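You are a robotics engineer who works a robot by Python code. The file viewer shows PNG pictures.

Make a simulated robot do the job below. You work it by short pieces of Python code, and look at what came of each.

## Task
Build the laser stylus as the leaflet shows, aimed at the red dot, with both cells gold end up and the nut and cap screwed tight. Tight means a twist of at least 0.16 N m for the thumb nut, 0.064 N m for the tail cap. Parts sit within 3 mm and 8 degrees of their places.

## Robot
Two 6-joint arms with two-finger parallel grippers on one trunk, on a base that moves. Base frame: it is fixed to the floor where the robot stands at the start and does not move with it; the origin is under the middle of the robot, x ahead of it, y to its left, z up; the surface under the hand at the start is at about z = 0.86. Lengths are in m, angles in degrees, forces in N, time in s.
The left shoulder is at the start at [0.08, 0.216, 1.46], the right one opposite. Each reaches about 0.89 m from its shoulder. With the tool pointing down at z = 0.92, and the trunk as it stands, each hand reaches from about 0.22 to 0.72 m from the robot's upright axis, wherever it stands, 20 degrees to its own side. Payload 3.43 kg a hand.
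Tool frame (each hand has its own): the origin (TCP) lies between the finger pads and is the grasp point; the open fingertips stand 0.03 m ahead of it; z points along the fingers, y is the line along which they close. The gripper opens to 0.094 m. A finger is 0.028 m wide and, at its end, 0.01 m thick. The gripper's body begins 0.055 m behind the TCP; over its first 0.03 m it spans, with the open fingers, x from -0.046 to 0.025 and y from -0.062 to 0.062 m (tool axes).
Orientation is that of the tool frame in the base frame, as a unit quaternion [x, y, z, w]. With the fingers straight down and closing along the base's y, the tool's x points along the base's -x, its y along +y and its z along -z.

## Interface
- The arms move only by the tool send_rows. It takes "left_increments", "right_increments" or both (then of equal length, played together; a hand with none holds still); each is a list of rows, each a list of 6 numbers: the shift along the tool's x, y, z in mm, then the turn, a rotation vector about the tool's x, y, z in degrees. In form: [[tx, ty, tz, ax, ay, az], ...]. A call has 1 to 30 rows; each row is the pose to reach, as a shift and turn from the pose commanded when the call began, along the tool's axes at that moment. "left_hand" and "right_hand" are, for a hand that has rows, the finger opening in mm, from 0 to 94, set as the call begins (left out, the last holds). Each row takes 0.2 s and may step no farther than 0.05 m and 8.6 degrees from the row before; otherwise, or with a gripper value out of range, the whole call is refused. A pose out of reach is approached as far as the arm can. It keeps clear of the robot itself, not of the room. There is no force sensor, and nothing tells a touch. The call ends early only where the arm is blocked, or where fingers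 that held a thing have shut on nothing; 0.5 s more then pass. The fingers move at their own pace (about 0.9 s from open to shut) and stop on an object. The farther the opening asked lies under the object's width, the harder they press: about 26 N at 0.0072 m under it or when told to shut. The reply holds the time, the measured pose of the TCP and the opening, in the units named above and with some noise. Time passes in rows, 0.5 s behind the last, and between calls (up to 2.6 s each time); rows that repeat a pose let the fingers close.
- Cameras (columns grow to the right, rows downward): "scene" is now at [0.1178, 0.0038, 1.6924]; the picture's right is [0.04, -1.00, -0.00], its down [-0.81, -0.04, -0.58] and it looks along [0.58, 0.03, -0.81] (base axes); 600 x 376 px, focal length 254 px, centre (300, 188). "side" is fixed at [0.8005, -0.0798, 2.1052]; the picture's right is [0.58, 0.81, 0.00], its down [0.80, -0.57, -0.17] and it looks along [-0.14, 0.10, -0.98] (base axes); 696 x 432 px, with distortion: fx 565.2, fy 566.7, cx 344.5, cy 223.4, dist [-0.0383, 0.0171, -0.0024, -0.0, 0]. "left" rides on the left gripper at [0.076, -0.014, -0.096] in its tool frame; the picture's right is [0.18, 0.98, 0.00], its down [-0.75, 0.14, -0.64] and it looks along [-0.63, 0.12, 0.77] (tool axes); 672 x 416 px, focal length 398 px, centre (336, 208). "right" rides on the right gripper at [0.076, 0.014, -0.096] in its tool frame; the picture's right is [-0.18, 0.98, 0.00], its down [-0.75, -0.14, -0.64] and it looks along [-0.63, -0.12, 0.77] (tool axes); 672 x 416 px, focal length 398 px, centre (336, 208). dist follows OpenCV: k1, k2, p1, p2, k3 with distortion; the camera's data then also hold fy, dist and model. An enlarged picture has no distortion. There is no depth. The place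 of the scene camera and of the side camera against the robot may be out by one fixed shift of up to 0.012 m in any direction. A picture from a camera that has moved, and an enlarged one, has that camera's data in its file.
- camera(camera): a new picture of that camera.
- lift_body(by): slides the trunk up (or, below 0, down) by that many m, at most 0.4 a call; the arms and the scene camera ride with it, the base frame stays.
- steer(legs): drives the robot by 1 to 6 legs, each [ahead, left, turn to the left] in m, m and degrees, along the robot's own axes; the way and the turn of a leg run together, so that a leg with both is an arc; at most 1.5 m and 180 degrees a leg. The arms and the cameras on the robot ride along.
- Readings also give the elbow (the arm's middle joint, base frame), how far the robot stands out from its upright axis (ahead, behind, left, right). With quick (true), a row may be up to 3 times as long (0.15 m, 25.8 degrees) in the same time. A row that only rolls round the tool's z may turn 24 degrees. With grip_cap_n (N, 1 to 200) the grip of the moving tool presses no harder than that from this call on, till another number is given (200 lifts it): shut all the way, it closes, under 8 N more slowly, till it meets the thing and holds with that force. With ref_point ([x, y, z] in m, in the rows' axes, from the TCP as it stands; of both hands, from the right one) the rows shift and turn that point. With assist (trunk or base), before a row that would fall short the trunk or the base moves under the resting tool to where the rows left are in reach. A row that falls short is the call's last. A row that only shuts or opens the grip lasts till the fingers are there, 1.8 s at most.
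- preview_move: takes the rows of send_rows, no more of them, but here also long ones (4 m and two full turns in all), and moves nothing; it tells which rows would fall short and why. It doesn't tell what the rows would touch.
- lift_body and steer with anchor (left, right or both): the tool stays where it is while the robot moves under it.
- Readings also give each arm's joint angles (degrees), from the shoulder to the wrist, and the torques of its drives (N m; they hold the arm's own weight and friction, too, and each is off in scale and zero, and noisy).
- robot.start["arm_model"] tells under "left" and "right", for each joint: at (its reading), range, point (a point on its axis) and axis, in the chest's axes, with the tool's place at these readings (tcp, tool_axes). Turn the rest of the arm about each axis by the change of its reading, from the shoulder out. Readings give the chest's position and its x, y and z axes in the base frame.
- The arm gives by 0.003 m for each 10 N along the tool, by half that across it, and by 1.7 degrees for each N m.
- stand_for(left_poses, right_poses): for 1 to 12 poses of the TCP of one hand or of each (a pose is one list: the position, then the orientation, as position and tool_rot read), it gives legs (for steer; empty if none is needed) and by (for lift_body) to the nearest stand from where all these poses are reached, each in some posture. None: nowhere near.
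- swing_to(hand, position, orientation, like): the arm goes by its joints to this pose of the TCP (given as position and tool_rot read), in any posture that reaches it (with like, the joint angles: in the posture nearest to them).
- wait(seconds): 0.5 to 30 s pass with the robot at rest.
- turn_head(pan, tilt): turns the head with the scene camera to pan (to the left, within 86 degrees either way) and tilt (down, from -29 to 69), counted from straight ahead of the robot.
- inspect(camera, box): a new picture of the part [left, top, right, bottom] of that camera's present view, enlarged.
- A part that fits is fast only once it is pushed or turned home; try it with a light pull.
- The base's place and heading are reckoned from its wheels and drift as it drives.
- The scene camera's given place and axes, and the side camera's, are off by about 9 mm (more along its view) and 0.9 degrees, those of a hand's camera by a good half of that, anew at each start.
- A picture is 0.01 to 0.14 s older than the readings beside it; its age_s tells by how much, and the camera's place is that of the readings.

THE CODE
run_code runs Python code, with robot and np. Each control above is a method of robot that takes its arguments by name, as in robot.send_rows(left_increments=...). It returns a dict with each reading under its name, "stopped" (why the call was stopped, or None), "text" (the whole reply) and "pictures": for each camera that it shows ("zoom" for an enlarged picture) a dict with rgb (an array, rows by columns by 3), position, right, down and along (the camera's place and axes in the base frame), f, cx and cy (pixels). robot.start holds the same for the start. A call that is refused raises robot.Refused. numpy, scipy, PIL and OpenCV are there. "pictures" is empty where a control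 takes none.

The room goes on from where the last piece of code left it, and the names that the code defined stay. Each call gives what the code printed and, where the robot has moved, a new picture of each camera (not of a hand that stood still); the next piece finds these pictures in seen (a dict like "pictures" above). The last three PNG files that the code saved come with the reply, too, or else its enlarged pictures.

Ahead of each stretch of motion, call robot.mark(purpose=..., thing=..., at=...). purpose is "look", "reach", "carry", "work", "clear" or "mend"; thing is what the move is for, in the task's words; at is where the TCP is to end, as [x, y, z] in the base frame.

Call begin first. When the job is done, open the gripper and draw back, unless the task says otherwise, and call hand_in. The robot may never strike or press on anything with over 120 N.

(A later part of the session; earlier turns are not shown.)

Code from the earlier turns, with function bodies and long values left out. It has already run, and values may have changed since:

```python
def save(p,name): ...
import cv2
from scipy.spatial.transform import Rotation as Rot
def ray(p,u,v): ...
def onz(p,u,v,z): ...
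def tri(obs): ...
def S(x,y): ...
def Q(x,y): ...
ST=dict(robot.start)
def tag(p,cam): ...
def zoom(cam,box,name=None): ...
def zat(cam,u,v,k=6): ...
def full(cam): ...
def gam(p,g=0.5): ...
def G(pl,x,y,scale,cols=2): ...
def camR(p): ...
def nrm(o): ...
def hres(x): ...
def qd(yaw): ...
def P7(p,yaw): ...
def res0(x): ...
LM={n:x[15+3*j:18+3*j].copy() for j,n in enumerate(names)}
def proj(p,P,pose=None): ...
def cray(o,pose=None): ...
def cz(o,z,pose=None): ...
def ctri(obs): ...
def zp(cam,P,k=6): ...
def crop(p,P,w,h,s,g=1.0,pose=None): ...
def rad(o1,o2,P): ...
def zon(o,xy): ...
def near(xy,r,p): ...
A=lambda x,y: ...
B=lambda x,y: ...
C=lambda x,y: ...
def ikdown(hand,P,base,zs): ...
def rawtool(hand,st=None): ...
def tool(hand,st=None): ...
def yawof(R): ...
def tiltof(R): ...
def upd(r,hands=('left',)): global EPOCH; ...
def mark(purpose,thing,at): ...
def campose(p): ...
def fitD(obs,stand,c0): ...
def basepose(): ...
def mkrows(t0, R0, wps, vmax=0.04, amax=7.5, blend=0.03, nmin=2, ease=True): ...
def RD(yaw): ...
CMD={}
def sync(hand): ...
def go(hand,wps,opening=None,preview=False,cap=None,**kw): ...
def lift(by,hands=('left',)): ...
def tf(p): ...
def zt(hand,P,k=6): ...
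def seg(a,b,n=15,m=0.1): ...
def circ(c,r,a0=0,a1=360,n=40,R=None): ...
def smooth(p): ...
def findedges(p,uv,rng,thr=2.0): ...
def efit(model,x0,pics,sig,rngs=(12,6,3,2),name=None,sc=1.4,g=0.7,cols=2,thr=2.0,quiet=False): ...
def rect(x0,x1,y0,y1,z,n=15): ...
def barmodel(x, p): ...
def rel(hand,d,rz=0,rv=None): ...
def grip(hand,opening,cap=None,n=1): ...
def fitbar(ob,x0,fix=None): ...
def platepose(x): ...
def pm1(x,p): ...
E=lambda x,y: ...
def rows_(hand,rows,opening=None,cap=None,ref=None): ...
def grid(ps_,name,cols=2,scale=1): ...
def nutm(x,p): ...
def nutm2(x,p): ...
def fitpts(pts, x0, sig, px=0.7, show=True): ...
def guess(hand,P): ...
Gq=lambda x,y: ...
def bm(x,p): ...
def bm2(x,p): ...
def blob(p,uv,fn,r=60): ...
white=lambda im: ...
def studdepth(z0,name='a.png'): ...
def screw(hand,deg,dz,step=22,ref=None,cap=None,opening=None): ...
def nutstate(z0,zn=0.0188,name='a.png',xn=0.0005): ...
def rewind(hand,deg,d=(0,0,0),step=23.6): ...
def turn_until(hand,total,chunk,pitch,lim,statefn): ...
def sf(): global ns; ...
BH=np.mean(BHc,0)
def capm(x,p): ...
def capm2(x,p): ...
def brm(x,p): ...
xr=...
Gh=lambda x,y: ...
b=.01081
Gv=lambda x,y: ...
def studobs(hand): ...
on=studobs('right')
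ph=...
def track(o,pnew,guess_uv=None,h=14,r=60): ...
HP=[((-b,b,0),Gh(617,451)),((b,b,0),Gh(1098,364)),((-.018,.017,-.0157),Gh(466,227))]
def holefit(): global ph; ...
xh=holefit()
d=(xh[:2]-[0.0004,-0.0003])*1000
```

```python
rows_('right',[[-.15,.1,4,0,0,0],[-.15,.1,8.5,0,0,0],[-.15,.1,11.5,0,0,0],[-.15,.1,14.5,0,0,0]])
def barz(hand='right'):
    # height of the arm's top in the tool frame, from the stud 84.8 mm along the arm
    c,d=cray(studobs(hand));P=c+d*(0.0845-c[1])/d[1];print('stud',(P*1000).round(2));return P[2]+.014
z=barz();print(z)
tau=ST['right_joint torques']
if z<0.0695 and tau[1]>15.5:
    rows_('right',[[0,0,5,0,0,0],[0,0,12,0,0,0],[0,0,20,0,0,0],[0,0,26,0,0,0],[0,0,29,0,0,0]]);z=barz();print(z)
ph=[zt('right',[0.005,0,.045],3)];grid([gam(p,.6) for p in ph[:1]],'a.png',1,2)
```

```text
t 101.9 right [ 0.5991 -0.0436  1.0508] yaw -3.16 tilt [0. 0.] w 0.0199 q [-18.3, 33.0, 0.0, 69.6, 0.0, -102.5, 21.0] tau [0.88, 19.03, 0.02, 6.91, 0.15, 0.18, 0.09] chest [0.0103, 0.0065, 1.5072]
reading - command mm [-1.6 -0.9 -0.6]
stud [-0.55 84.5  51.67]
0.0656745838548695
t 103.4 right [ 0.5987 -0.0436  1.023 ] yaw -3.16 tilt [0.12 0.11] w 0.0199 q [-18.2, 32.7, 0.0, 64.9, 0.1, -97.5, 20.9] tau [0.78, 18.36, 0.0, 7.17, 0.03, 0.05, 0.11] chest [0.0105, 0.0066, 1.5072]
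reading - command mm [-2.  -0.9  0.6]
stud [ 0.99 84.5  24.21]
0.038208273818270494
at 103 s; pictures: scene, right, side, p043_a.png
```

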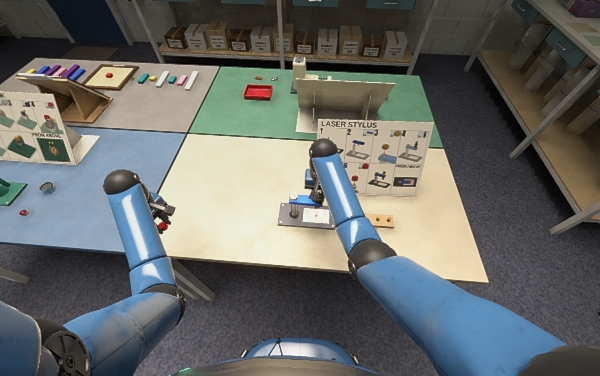

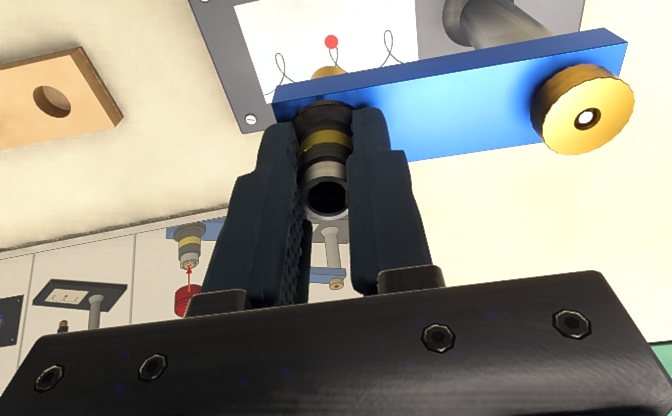

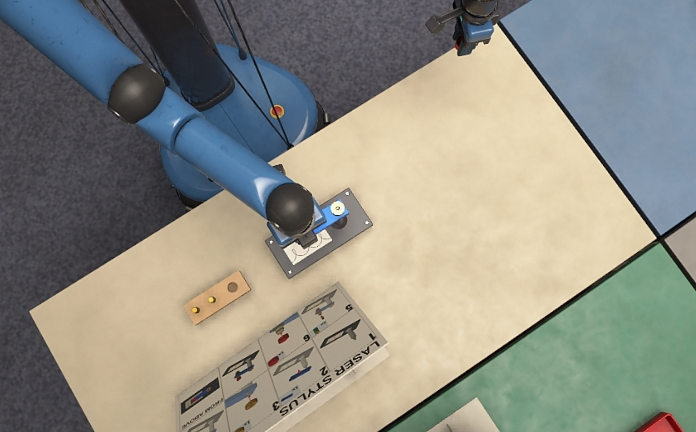

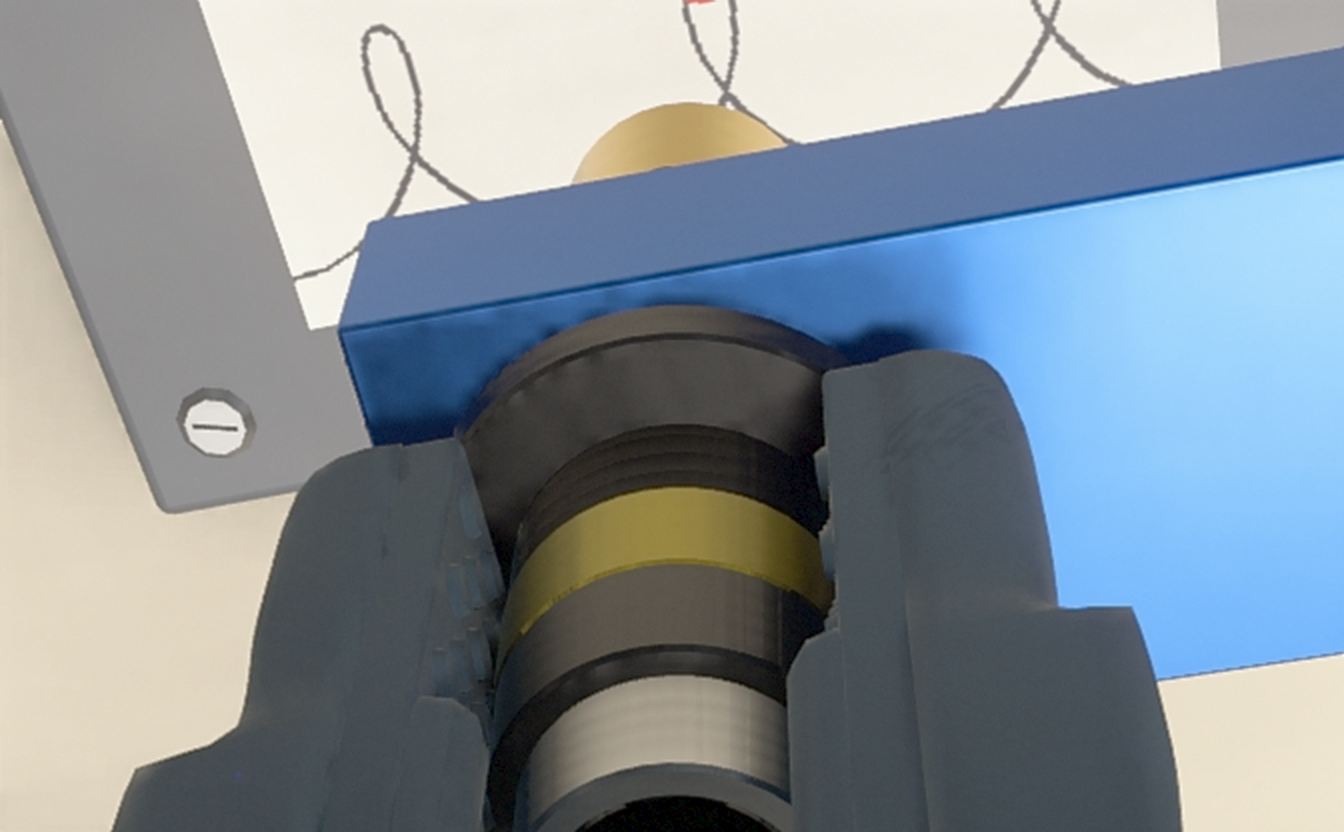

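```python
rows_('right',[[0,0,2,0,0,0],[0,0,3.8,0,0,0]]);z=barz();print(z)
ph=[zt('right',[0.005,0,.045],3)];grid([gam(p,.6) for p in ph[:1]],'a.png',1,2)
```

```text
t 103.8 right [ 0.5994 -0.0436  1.0208] yaw -3.16 tilt [0.12 0.11] w 0.0199 q [-18.2, 32.8, 0.0, 64.5, 0.1, -97.2, 20.9] tau [1.2, 16.95, -0.03, 5.42, 0.25, 0.43, 0.09] chest [0.0098, 0.0065, 1.5073]
reading - command mm [-1.3 -1.   2.2]
stud [ 0.54 84.5  20.99]
0.03498927498957777
at 104 s; pictures: scene, side, p044_a.png
```

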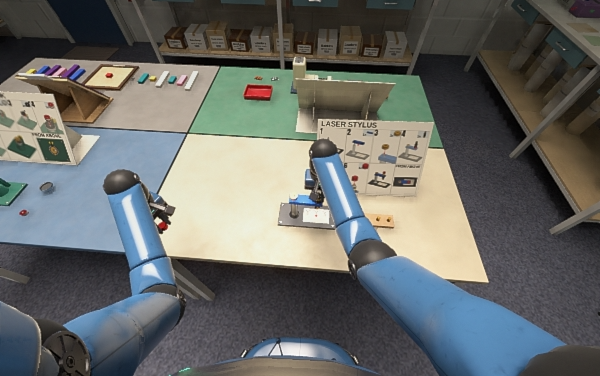

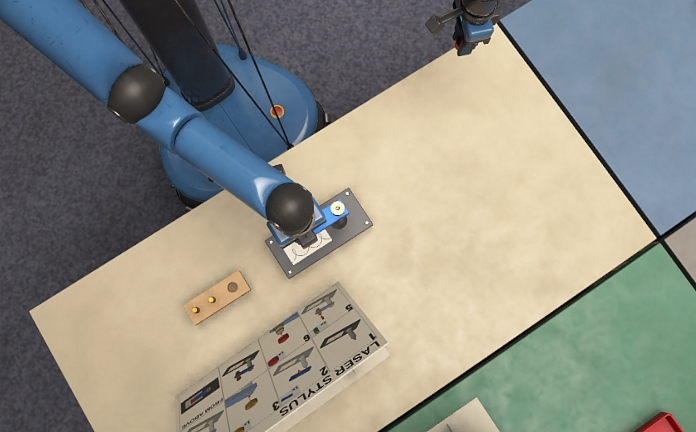

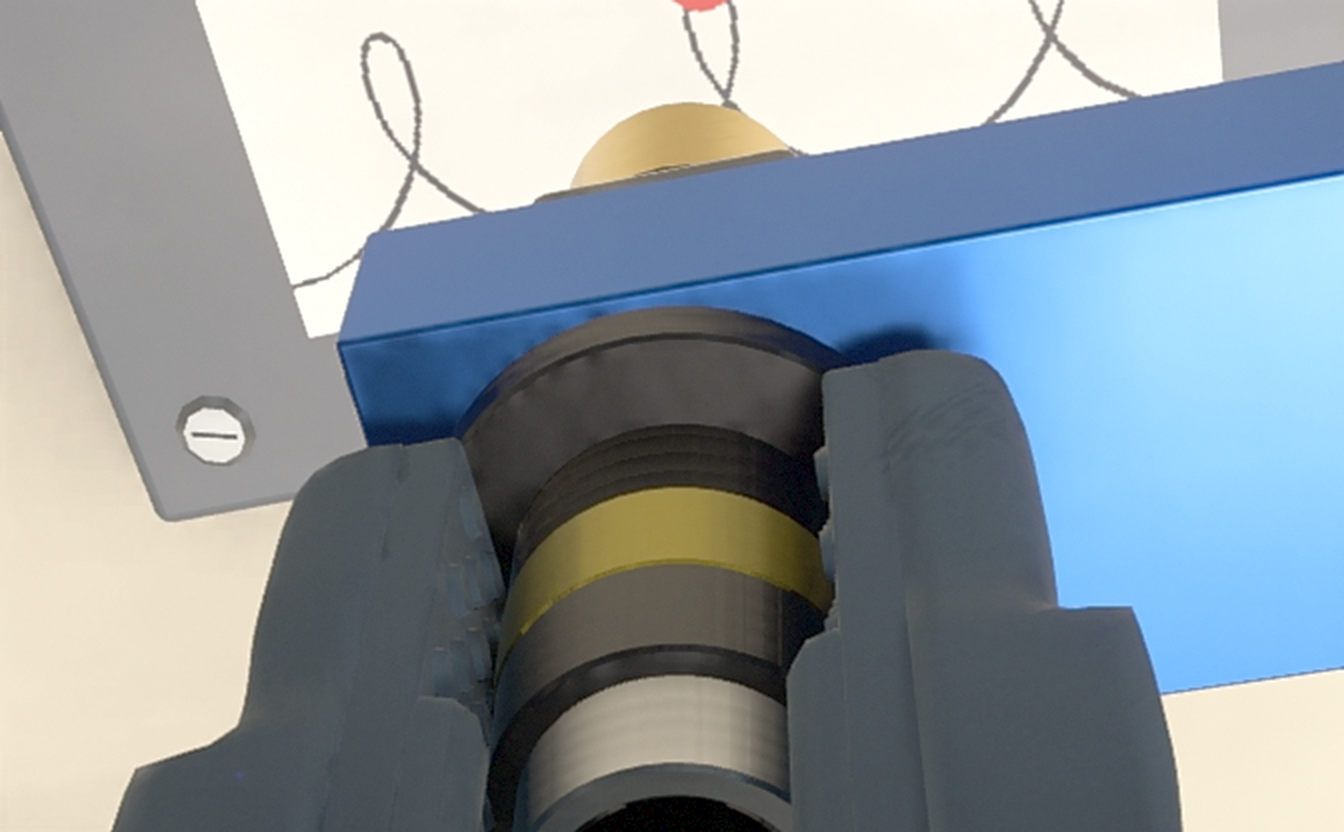

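```python
G2=lambda x,y:G(ph,x,y,2,1)
xh=fitpts([((.0848,0,.014),studobs('right')),((-.0179,.0169,-.0157),G2(369,234)),((-.0178,.0168,-.0002),G2(338,343))],guess('right',BH),[.003]*3+[.003,.003,.005])
c,d=cray(G2(680,306));print('collar bottom',c+d*(.0004+.0158-c[0])/d[0]);print('far edge',cz(G2(1250,681),xh[2]+.0002),'near edge',cz(G2(1000,231),xh[2]+.0002))
```

```text
origin mm [ 0.39  0.09 37.09] sd [0.08 0.06 0.14 2.72 2.8  1.61] axis [0.0017 0.0025 1.    ] res [ 0.  -0.2 -0.8 -0.   0.7  0.4]
collar bottom [0.0162 0.0028 0.0364]
far edge [-0.0171  0.0343  0.0373] near edge [0.0168 0.0218 0.0373]
at 104 s; pictures: 288_zoom.png
```

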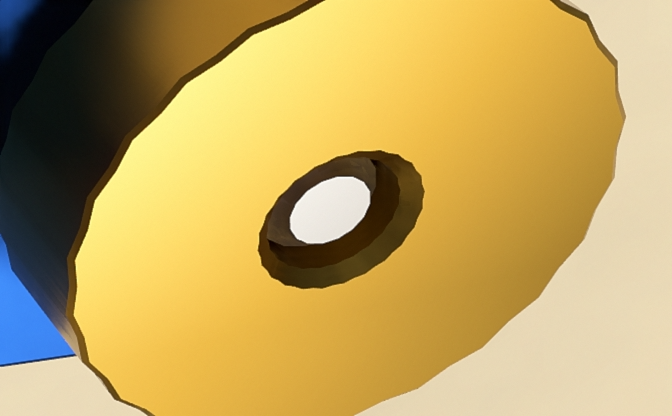

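```python
t=CMD['right'][0];TB=t.copy()
mark('clear','laser barrel',[t[0],t[1],1.066])
grip('right',33)
C1=LM['c1'];OFFR=np.array([0.0015,0.0013,0.0005])
mark('reach','first cell',[*C1[:2],0.913])
e=np.r_[C1[:2],0.931]+OFFR;Rb_=CMD['right'][1]
go('right',[([t[0],t[1],1.072],Rb_),([e[0],t[1]-0.07,1.066],Rb_),([e[0],e[1]+0.005,0.97],Rb_),(e,Rb_)],blend=0.012,vmax=0.035)
t,R=tool('right');c0=R.T@(C1-t);print(c0)
pe=[zt('right',c0+[0,0,.006],6)];grid([gam(p,.7) for p in pe],'a.png',1,2)
vv=[crop(zp(c,[0.602,-0.02,0.99]),[0.602,-0.02,0.99],900,700,s,.7) for c,s in(('scene',3.6),('side',2.1))];grid(vv,'b.png')
```

```text
t 104.8 right [ 0.6018 -0.0432  1.0186] yaw -3.62 tilt [0.23 0.11] w 0.0328 q [-18.2, 32.7, 0.0, 64.2, 0.1, -96.7, 21.4] tau [0.84, 17.76, 0.03, 6.83, 0.03, 0.07, 0.07] chest [0.0102, 0.0066, 1.5072]
t 108.2 right [ 0.5892 -0.2777  0.9316] yaw -3.62 tilt [0.23 0.11] w 0.0328 q [7.1, 27.7, 0.0, 57.1, 0.2, -84.7, -3.9] tau [0.59, 16.29, 0.08, 6.48, 0.06, 0.06, 0.1] chest [0.0103, 0.0066, 1.5072]
12 rows; reading - command mm [-1.8 -0.5  0.1]
[-0.0002 -0.0008  0.0394]
at 108 s; pictures: scene, right, side, p045_a.png, p046_b.png
```

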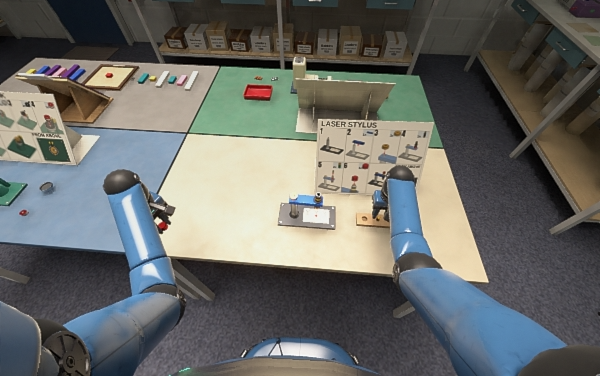

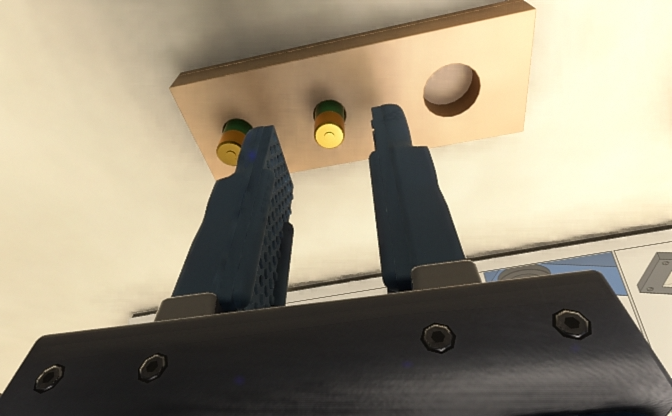

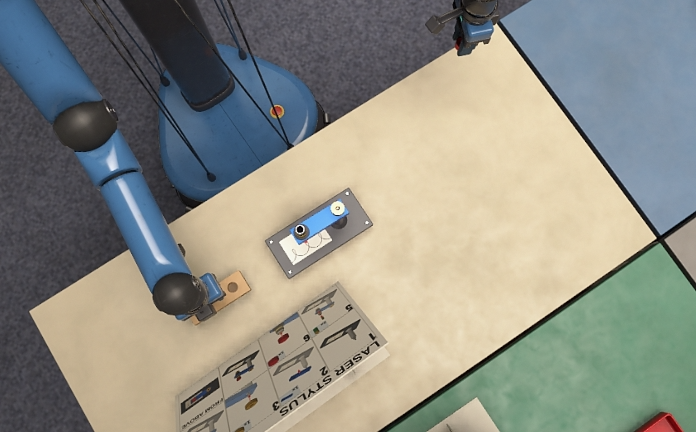

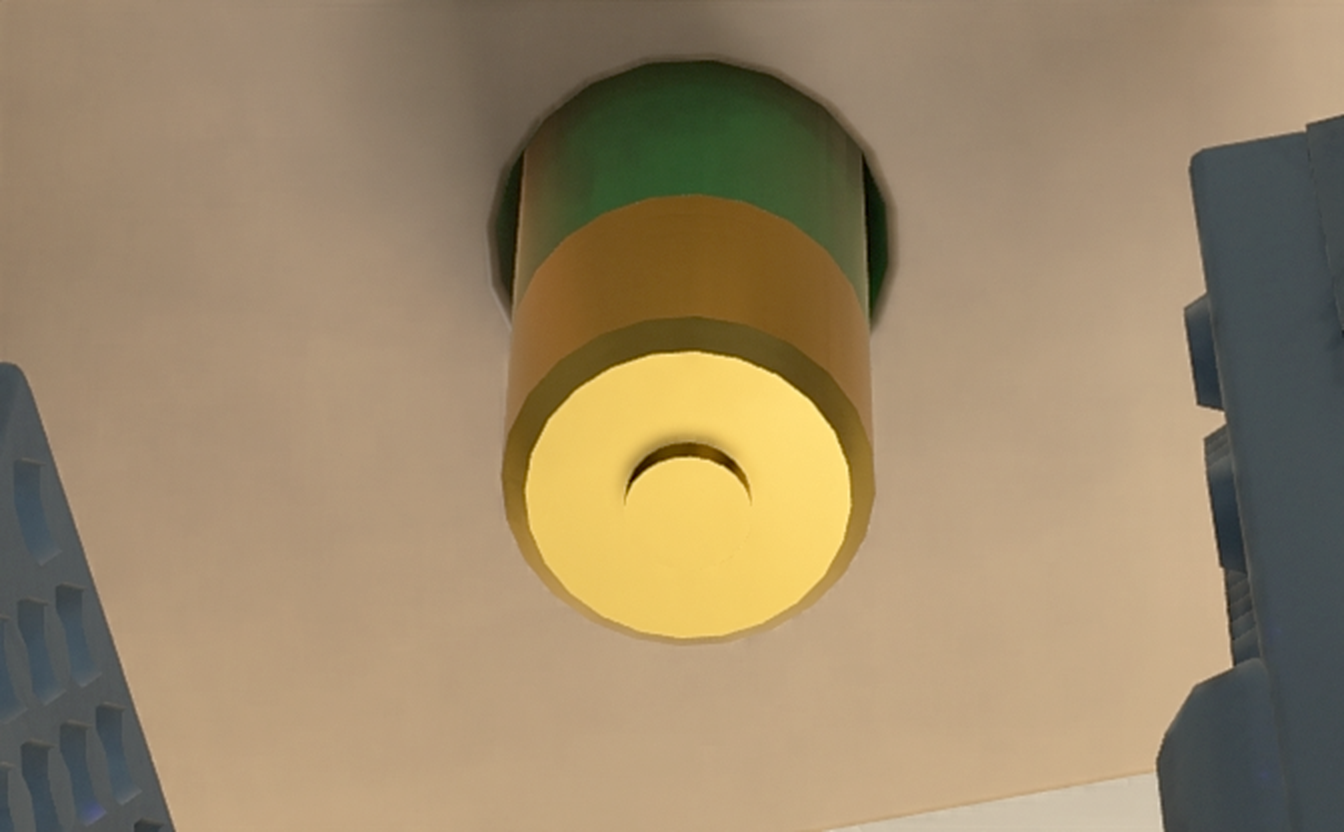

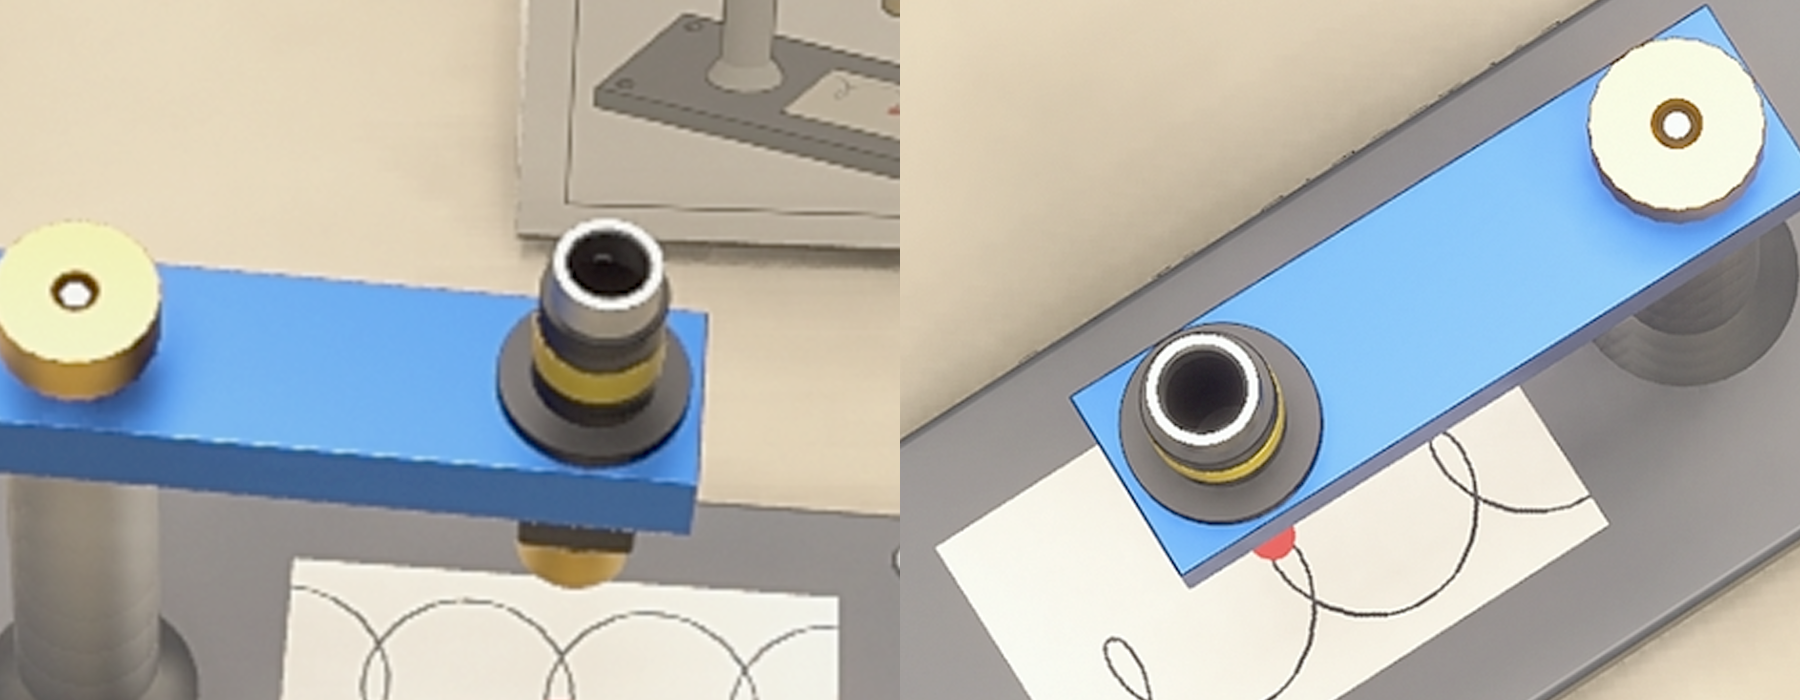

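```python
BT=ctri([G(vv,608,264,1),G(vv,1203,388,1)]);print('barrel top',BT,ctri([G(vv,75,294,1),G(vv,1677,125,1)]))
def cellm(x,p):
    R=Rot.from_rotvec([x[3],x[4],0]).as_matrix();r1,zc,zg=x[5:8];r=.00597
    cs=[circ((0,0,0),r1,0,355,60),circ((0,0,zc),r,105,280,40),circ((0,0,zc),r,-60,80,30),circ((0,0,zg),r,-65,85,30)]
    return [x[:3]+c@R.T for c in cs]
c0=cz(G(pe,688,494,2,1),0.0394);print(c0)
xe=efit(cellm,np.r_[c0,0,0,.0052,.0008,.0092],pe,[.003]*3+[.005,.005,.0005,.0005,.001],rngs=(6,3,2),name='a.png',sc=1.3)
```

```text
barrel top (array([ 0.5992, -0.0436,  1.0207]), array([0.32, 0.32])) (array([0.6042, 0.0415, 0.9998]), array([0.23, 0.23]))
[ 0.0003 -0.0001  0.0394]
n 159 mad px 0.29 
 x*1000 [-0.48 -0.25 40.54 -0.94 25.51  5.25  1.01  8.97] 
 sd [0.19 0.05 0.34 2.39 5.09 0.01 0.04 0.11]
at 108 s; pictures: p047_a.png
```

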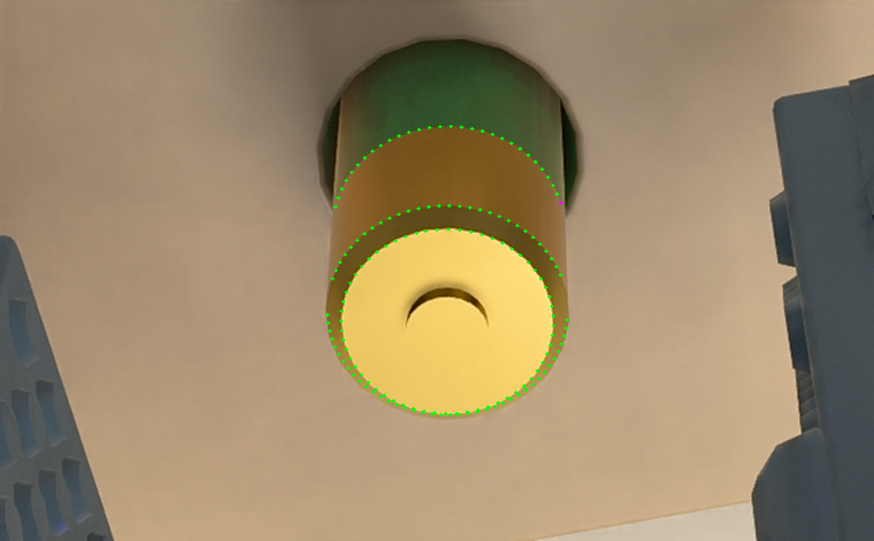

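```python
go('right',[rel('right',[-0.0003,-0.0003,0.0197])],vmax=0.02,opening=26)
SGC=[.003]*3+[.004,.004,.00002,.00005,.0001]
def cellfit(z0,name='a.png',x0=(0,0)):
    p=zt('right',[0,0,z0+.009],5)
    return efit(cellm,np.r_[x0,z0,0,0,.00525,.001,.0092],[p],SGC,rngs=(14,7,3,2),name=name,sc=1.5)
xe2=cellfit(0.0205,None)
grip('right',0,cap=14)
xe3=cellfit(xe2[2],x0=(xe2[0],0))
```

```text
t 109.1 right [ 0.5894 -0.2777  0.911 ] yaw -3.62 tilt [0.12 0.11] w 0.0258 q [7.1, 29.1, 0.0, 51.2, 0.2, -80.1, -3.9] tau [1.14, 16.61, 0.15, 6.66, 0.06, 0.08, 0.02] chest [0.0103, 0.0066, 1.5072]
3 rows; reading - command mm [-1.8 -0.2 -0.8]
n 158 mad px 0.24 
 x*1000 [-10.28  -3.22  37.5    2.92   9.18   5.97  -0.    12.01] 
 sd [0.18 0.04 0.28 3.5  4.36 0.01 0.03 0.12]
t 110.7 right [ 0.5897 -0.2776  0.9114] yaw -3.62 tilt [ 0.11 -0.  ] w 0.0109 q [7.0, 29.2, 0.0, 51.1, 0.1, -80.1, -3.9] tau [0.74, 16.99, 0.03, 6.02, 0.09, 0.07, 0.11] chest [0.01, 0.0066, 1.5072]
n 47 mad px 0.88 
 x*1000 [ -6.37   1.67  29.98  16.89 162.15   5.35   1.82   9.81] 
 sd [ 0.49  0.1   0.71  5.79 15.12  0.04  0.09  0.28]
at 111 s; pictures: scene, right, side, p048_a.png
```

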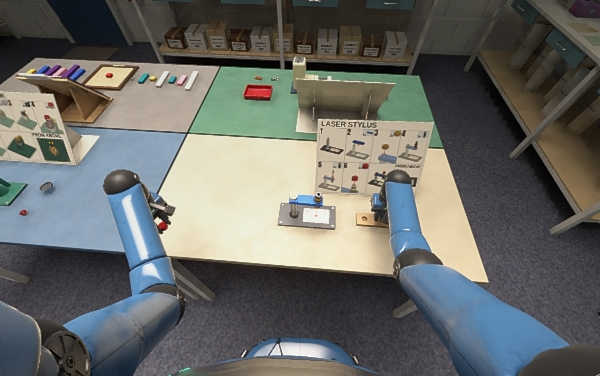

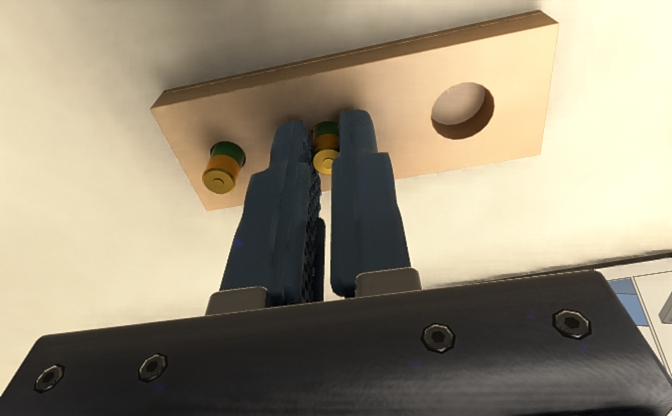

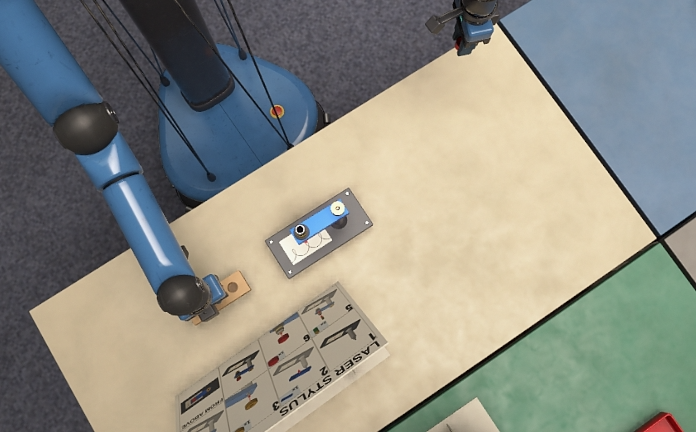

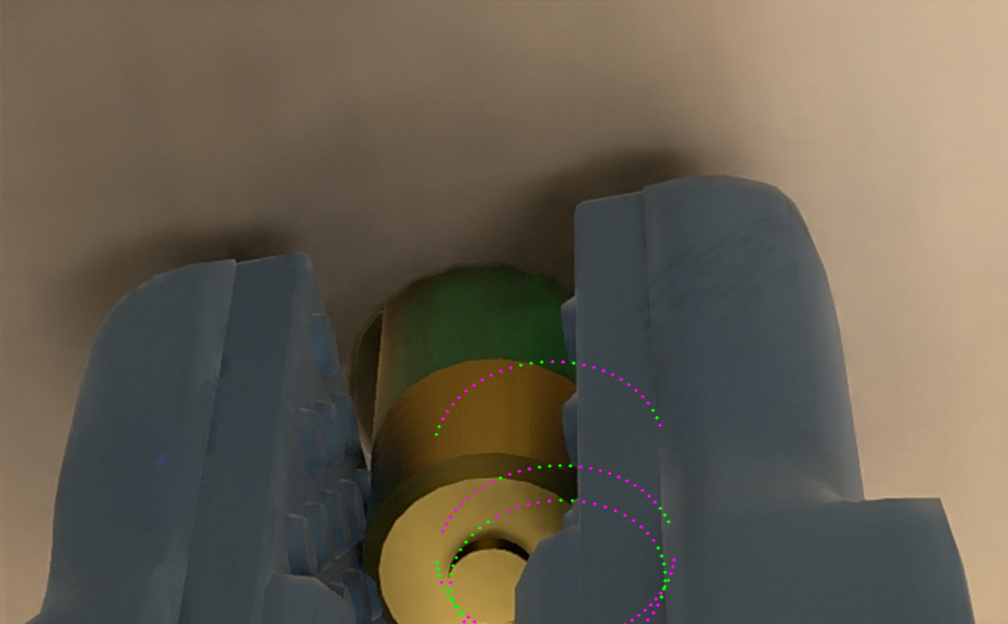

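```python
def cellm2(x,p):
    R=Rot.from_rotvec([x[3],x[4],0]).as_matrix();r=.00597
    cs=[circ((0,0,0),.00525,-180,40,50),circ((0,0,.001),r,-150,35,40),circ((0,0,.0092),r,-55,40,24)]
    return [x[:3]+c@R.T for c in cs]
pe=[zt('right',[0,0,.03],5)]
xe3=efit(cellm2,[0,0,.0205,0,0],pe,[.001,.0005,.001,.004,.004],rngs=(5,3,2),name='a.png',sc=1.3)
t=CMD['right'][0];BT0=BT[0]
mark('carry','first cell into the barrel',[*BT0[:2],1.053])
e=np.r_[TB[:2],1.080]
go('right',[([t[0],t[1],t[2]+0.05],Rb_),([e[0]-0.003,e[1]-0.07,e[2]+0.003],Rb_),(e,Rb_)],blend=0.025,vmax=0.035)
pe=[zt('right',[0,0,.043],3.6)];grid([gam(p,.6) for p in pe],'a.png',1,2.6)
vv=[crop(zp('scene',BT0),BT0+[0,0,.01],900,900,7,.6)];grid(vv,'b.png')
```

```text
n 111 mad px 0.20 
 x*1000 [ 0.27 -0.17 21.36 -2.44 13.38] 
 sd [0.1  0.03 0.17 3.47 2.06]
t 113.6 right [ 0.6004 -0.0445  1.0797] yaw -3.62 tilt [ 0.11 -0.  ] w 0.0109 q [-18.2, 33.8, 0.0, 73.4, 0.0, -107.1, 21.4] tau [1.27, 18.78, -0.07, 6.6, 0.16, 0.2, 0.04] chest [0.0102, 0.0066, 1.5072]
12 rows; reading - command mm [-0.3 -1.9 -0.3]
at 114 s; pictures: scene, right, side, p049_a.png, p050_a.png, p051_b.png
```

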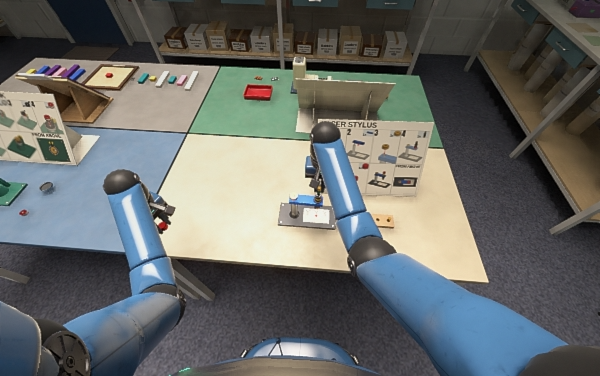

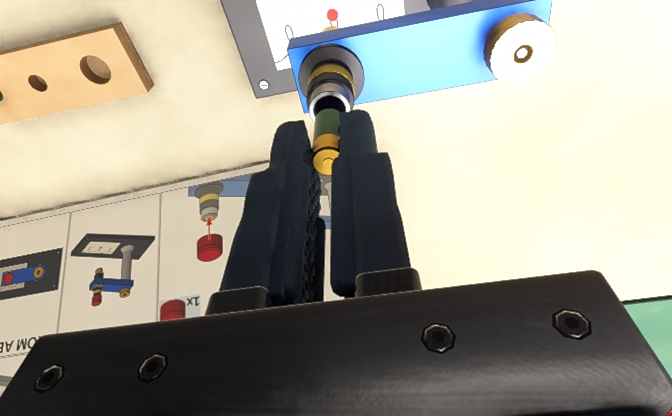

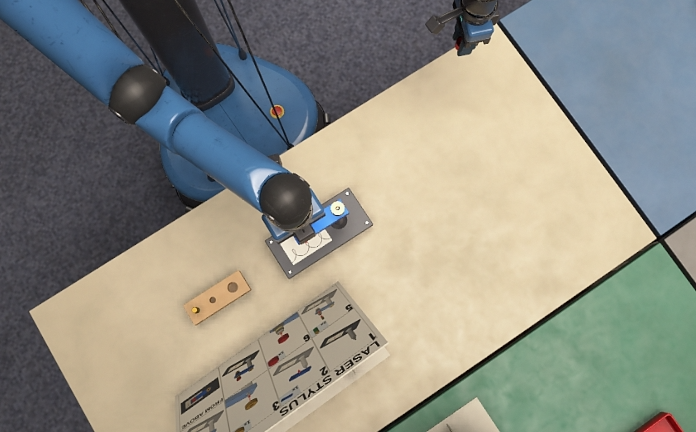

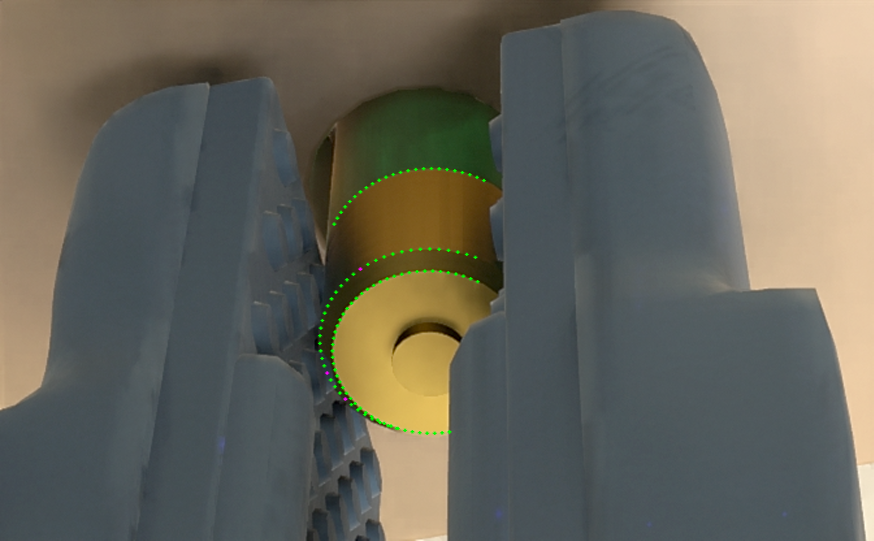

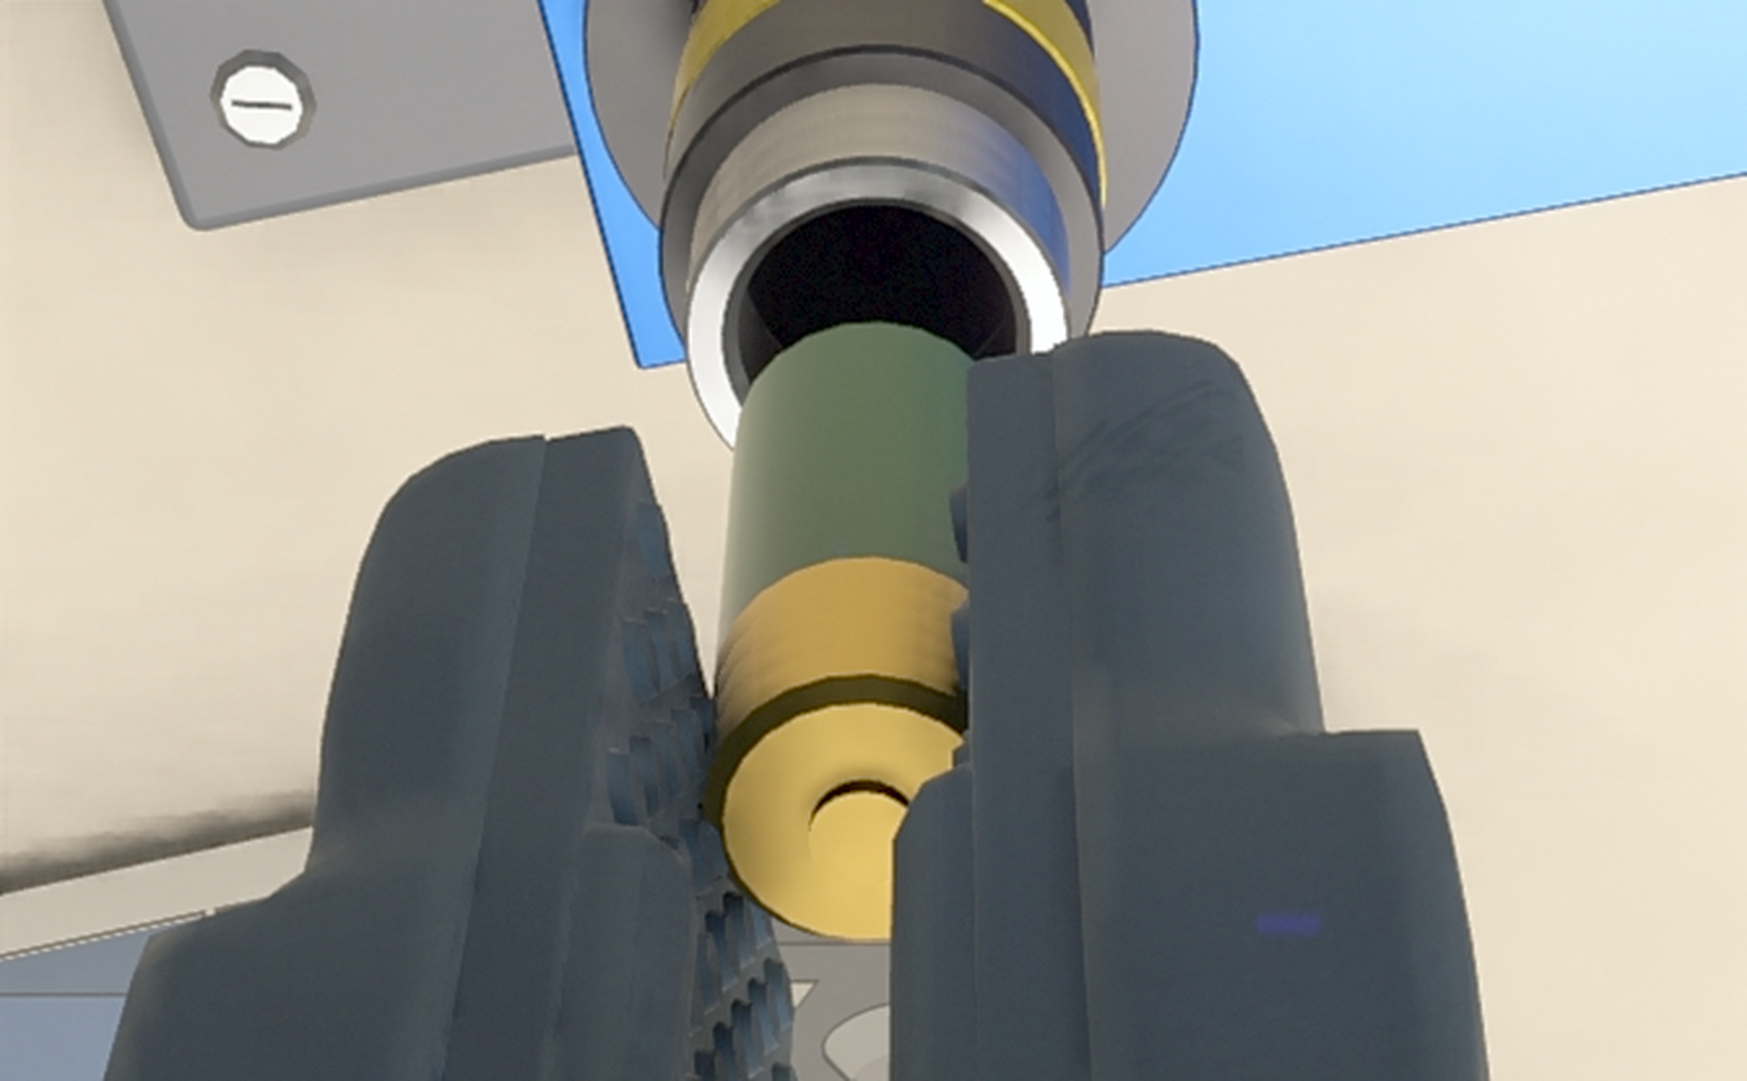

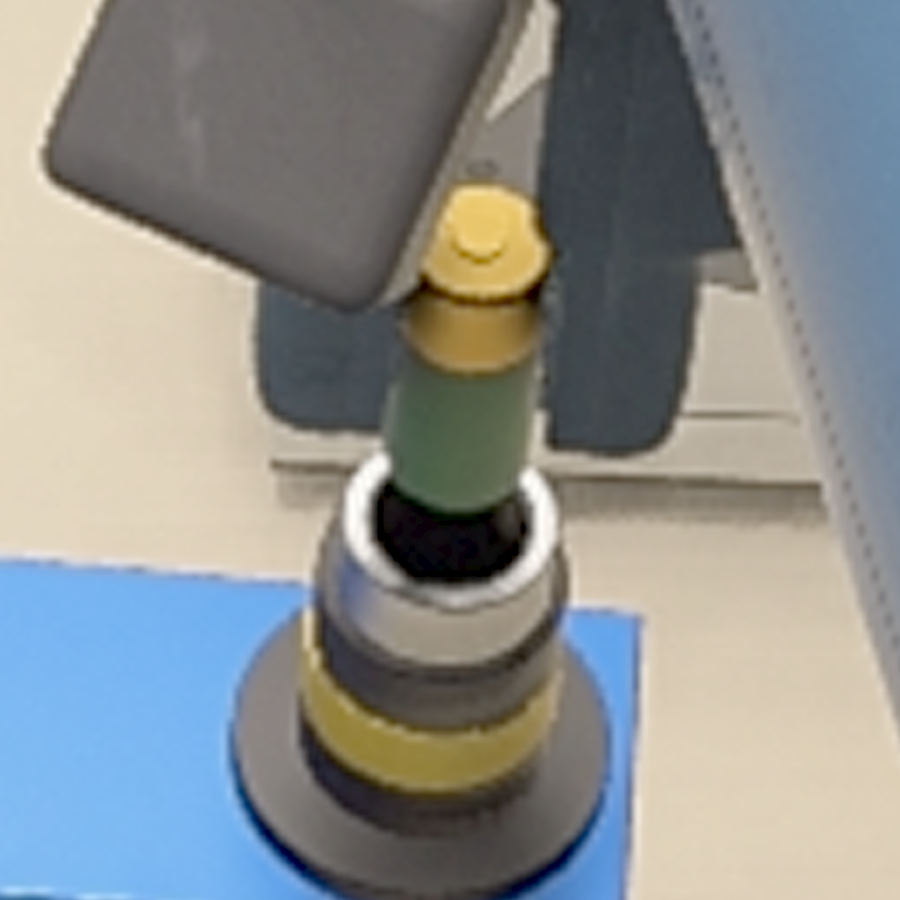

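```python
def brm2(x,p):
    R=Rot.from_rotvec([x[3],x[4],0]).as_matrix();r1,r2,zc,zc2,ry,zy1,zy2,zq=xr[6:14]
    cs=[circ((0,0,0),r1,-85,-30,16),circ((0,0,0),r1,45,80,12),circ((0,0,0),r2,-85,-30,16),circ((0,0,0),r2,45,80,12),circ((0,0,zc),.016,-120,-90,12),circ((0,0,zc),.016,100,130,12),circ((0,0,zc2),.016,-70,-30,14),circ((0,0,zc2),.016,45,85,14),
        circ((0,0,zy1),ry,-55,35,20),circ((0,0,zy2),ry,-55,35,20)]
    return [x[:3]+c@R.T for c in cs]
def barrelfit(x0,name='a.png'):
    p=zt('right',np.array(x0)+[0,0,.018],4)
    return efit(brm2,np.r_[x0,0,0],[p],[.002]*3+[.004,.004],rngs=(6,3,2),name=name,sc=2,g=.6)
xb_=barrelfit(cz(G(pe,879,337,2.6,1),0.059))
def cellm3(x,p): return cellm2(x,p)+[x[:3]+circ((0,0,x[5]),.00597,-55,45,24)@Rot.from_rotvec([x[3],x[4],0]).as_matrix().T]
xe4=efit(cellm3,np.r_[xe3[:3],0,0.002,.0285],pe,[.001,.0005,.001,.004,.002,.002],rngs=(5,3,2))
Gv=lambda x,y:G(vv,x,y,1,1);t,R=tool('right')
print('scene: cell top - barrel top, tool axes',R.T@(cz(Gv(485,240),BT0[2]+xb_[2]-xe4[2])-cz(Gv(450,515),BT0[2])))
```

```text
n 148 mad px 0.23 
 x*1000 [  0.3   -0.11  60.33 -11.95   3.28] 
 sd [0.06 0.02 0.16 0.58 0.96]
n 138 mad px 0.25 
 x*1000 [ 0.3  -0.14 21.29 -2.84 10.34 28.52] 
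 sd [0.16 0.05 0.26 1.84 3.28 0.16]
scene: cell top - barrel top, tool axes [ 0.0002 -0.0004 -0.039 ]
at 114 s; pictures: p052_a.png
```

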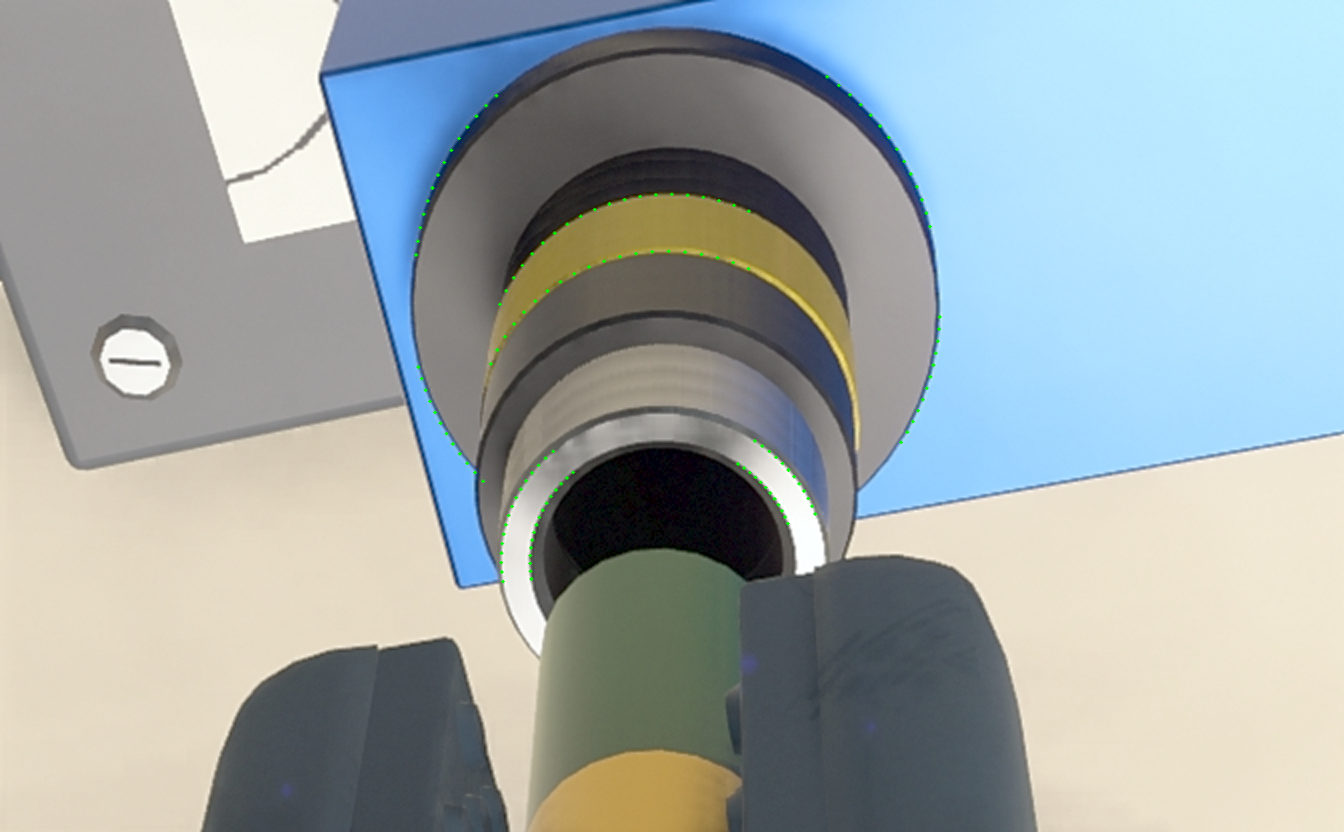

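```python
rows_('right',[[0,0,4,0,0,0],[0,0,8,0,0,0],[0,0,10.5,0,0,0],[0,0,13.5,0,0,0]])
pe=[zt('right',[0,0,.043],3.6)]
xe5=efit(cellm2,xe4[:5],pe,[.001,.0005,.002,.004,.01],rngs=(5,3,2),name='a.png',sc=2,g=.6)
```

```text
t 114.6 right [ 0.5998 -0.043   1.0683] yaw -3.62 tilt [ 0.11 -0.  ] w 0.0109 q [-18.3, 33.5, 0.0, 71.7, 0.1, -105.1, 21.5] tau [0.49, 18.01, 0.01, 6.58, 0.15, 0.21, 0.05] chest [0.0102, 0.0065, 1.5072]
reading - command mm [-0.9 -0.4  1.8]
n 112 mad px 0.47 
 x*1000 [ 1.08  0.07 19.93 -1.39  4.14] 
 sd [0.2  0.06 0.33 3.61 3.43]
at 115 s; pictures: scene, right, side, p053_a.png
```

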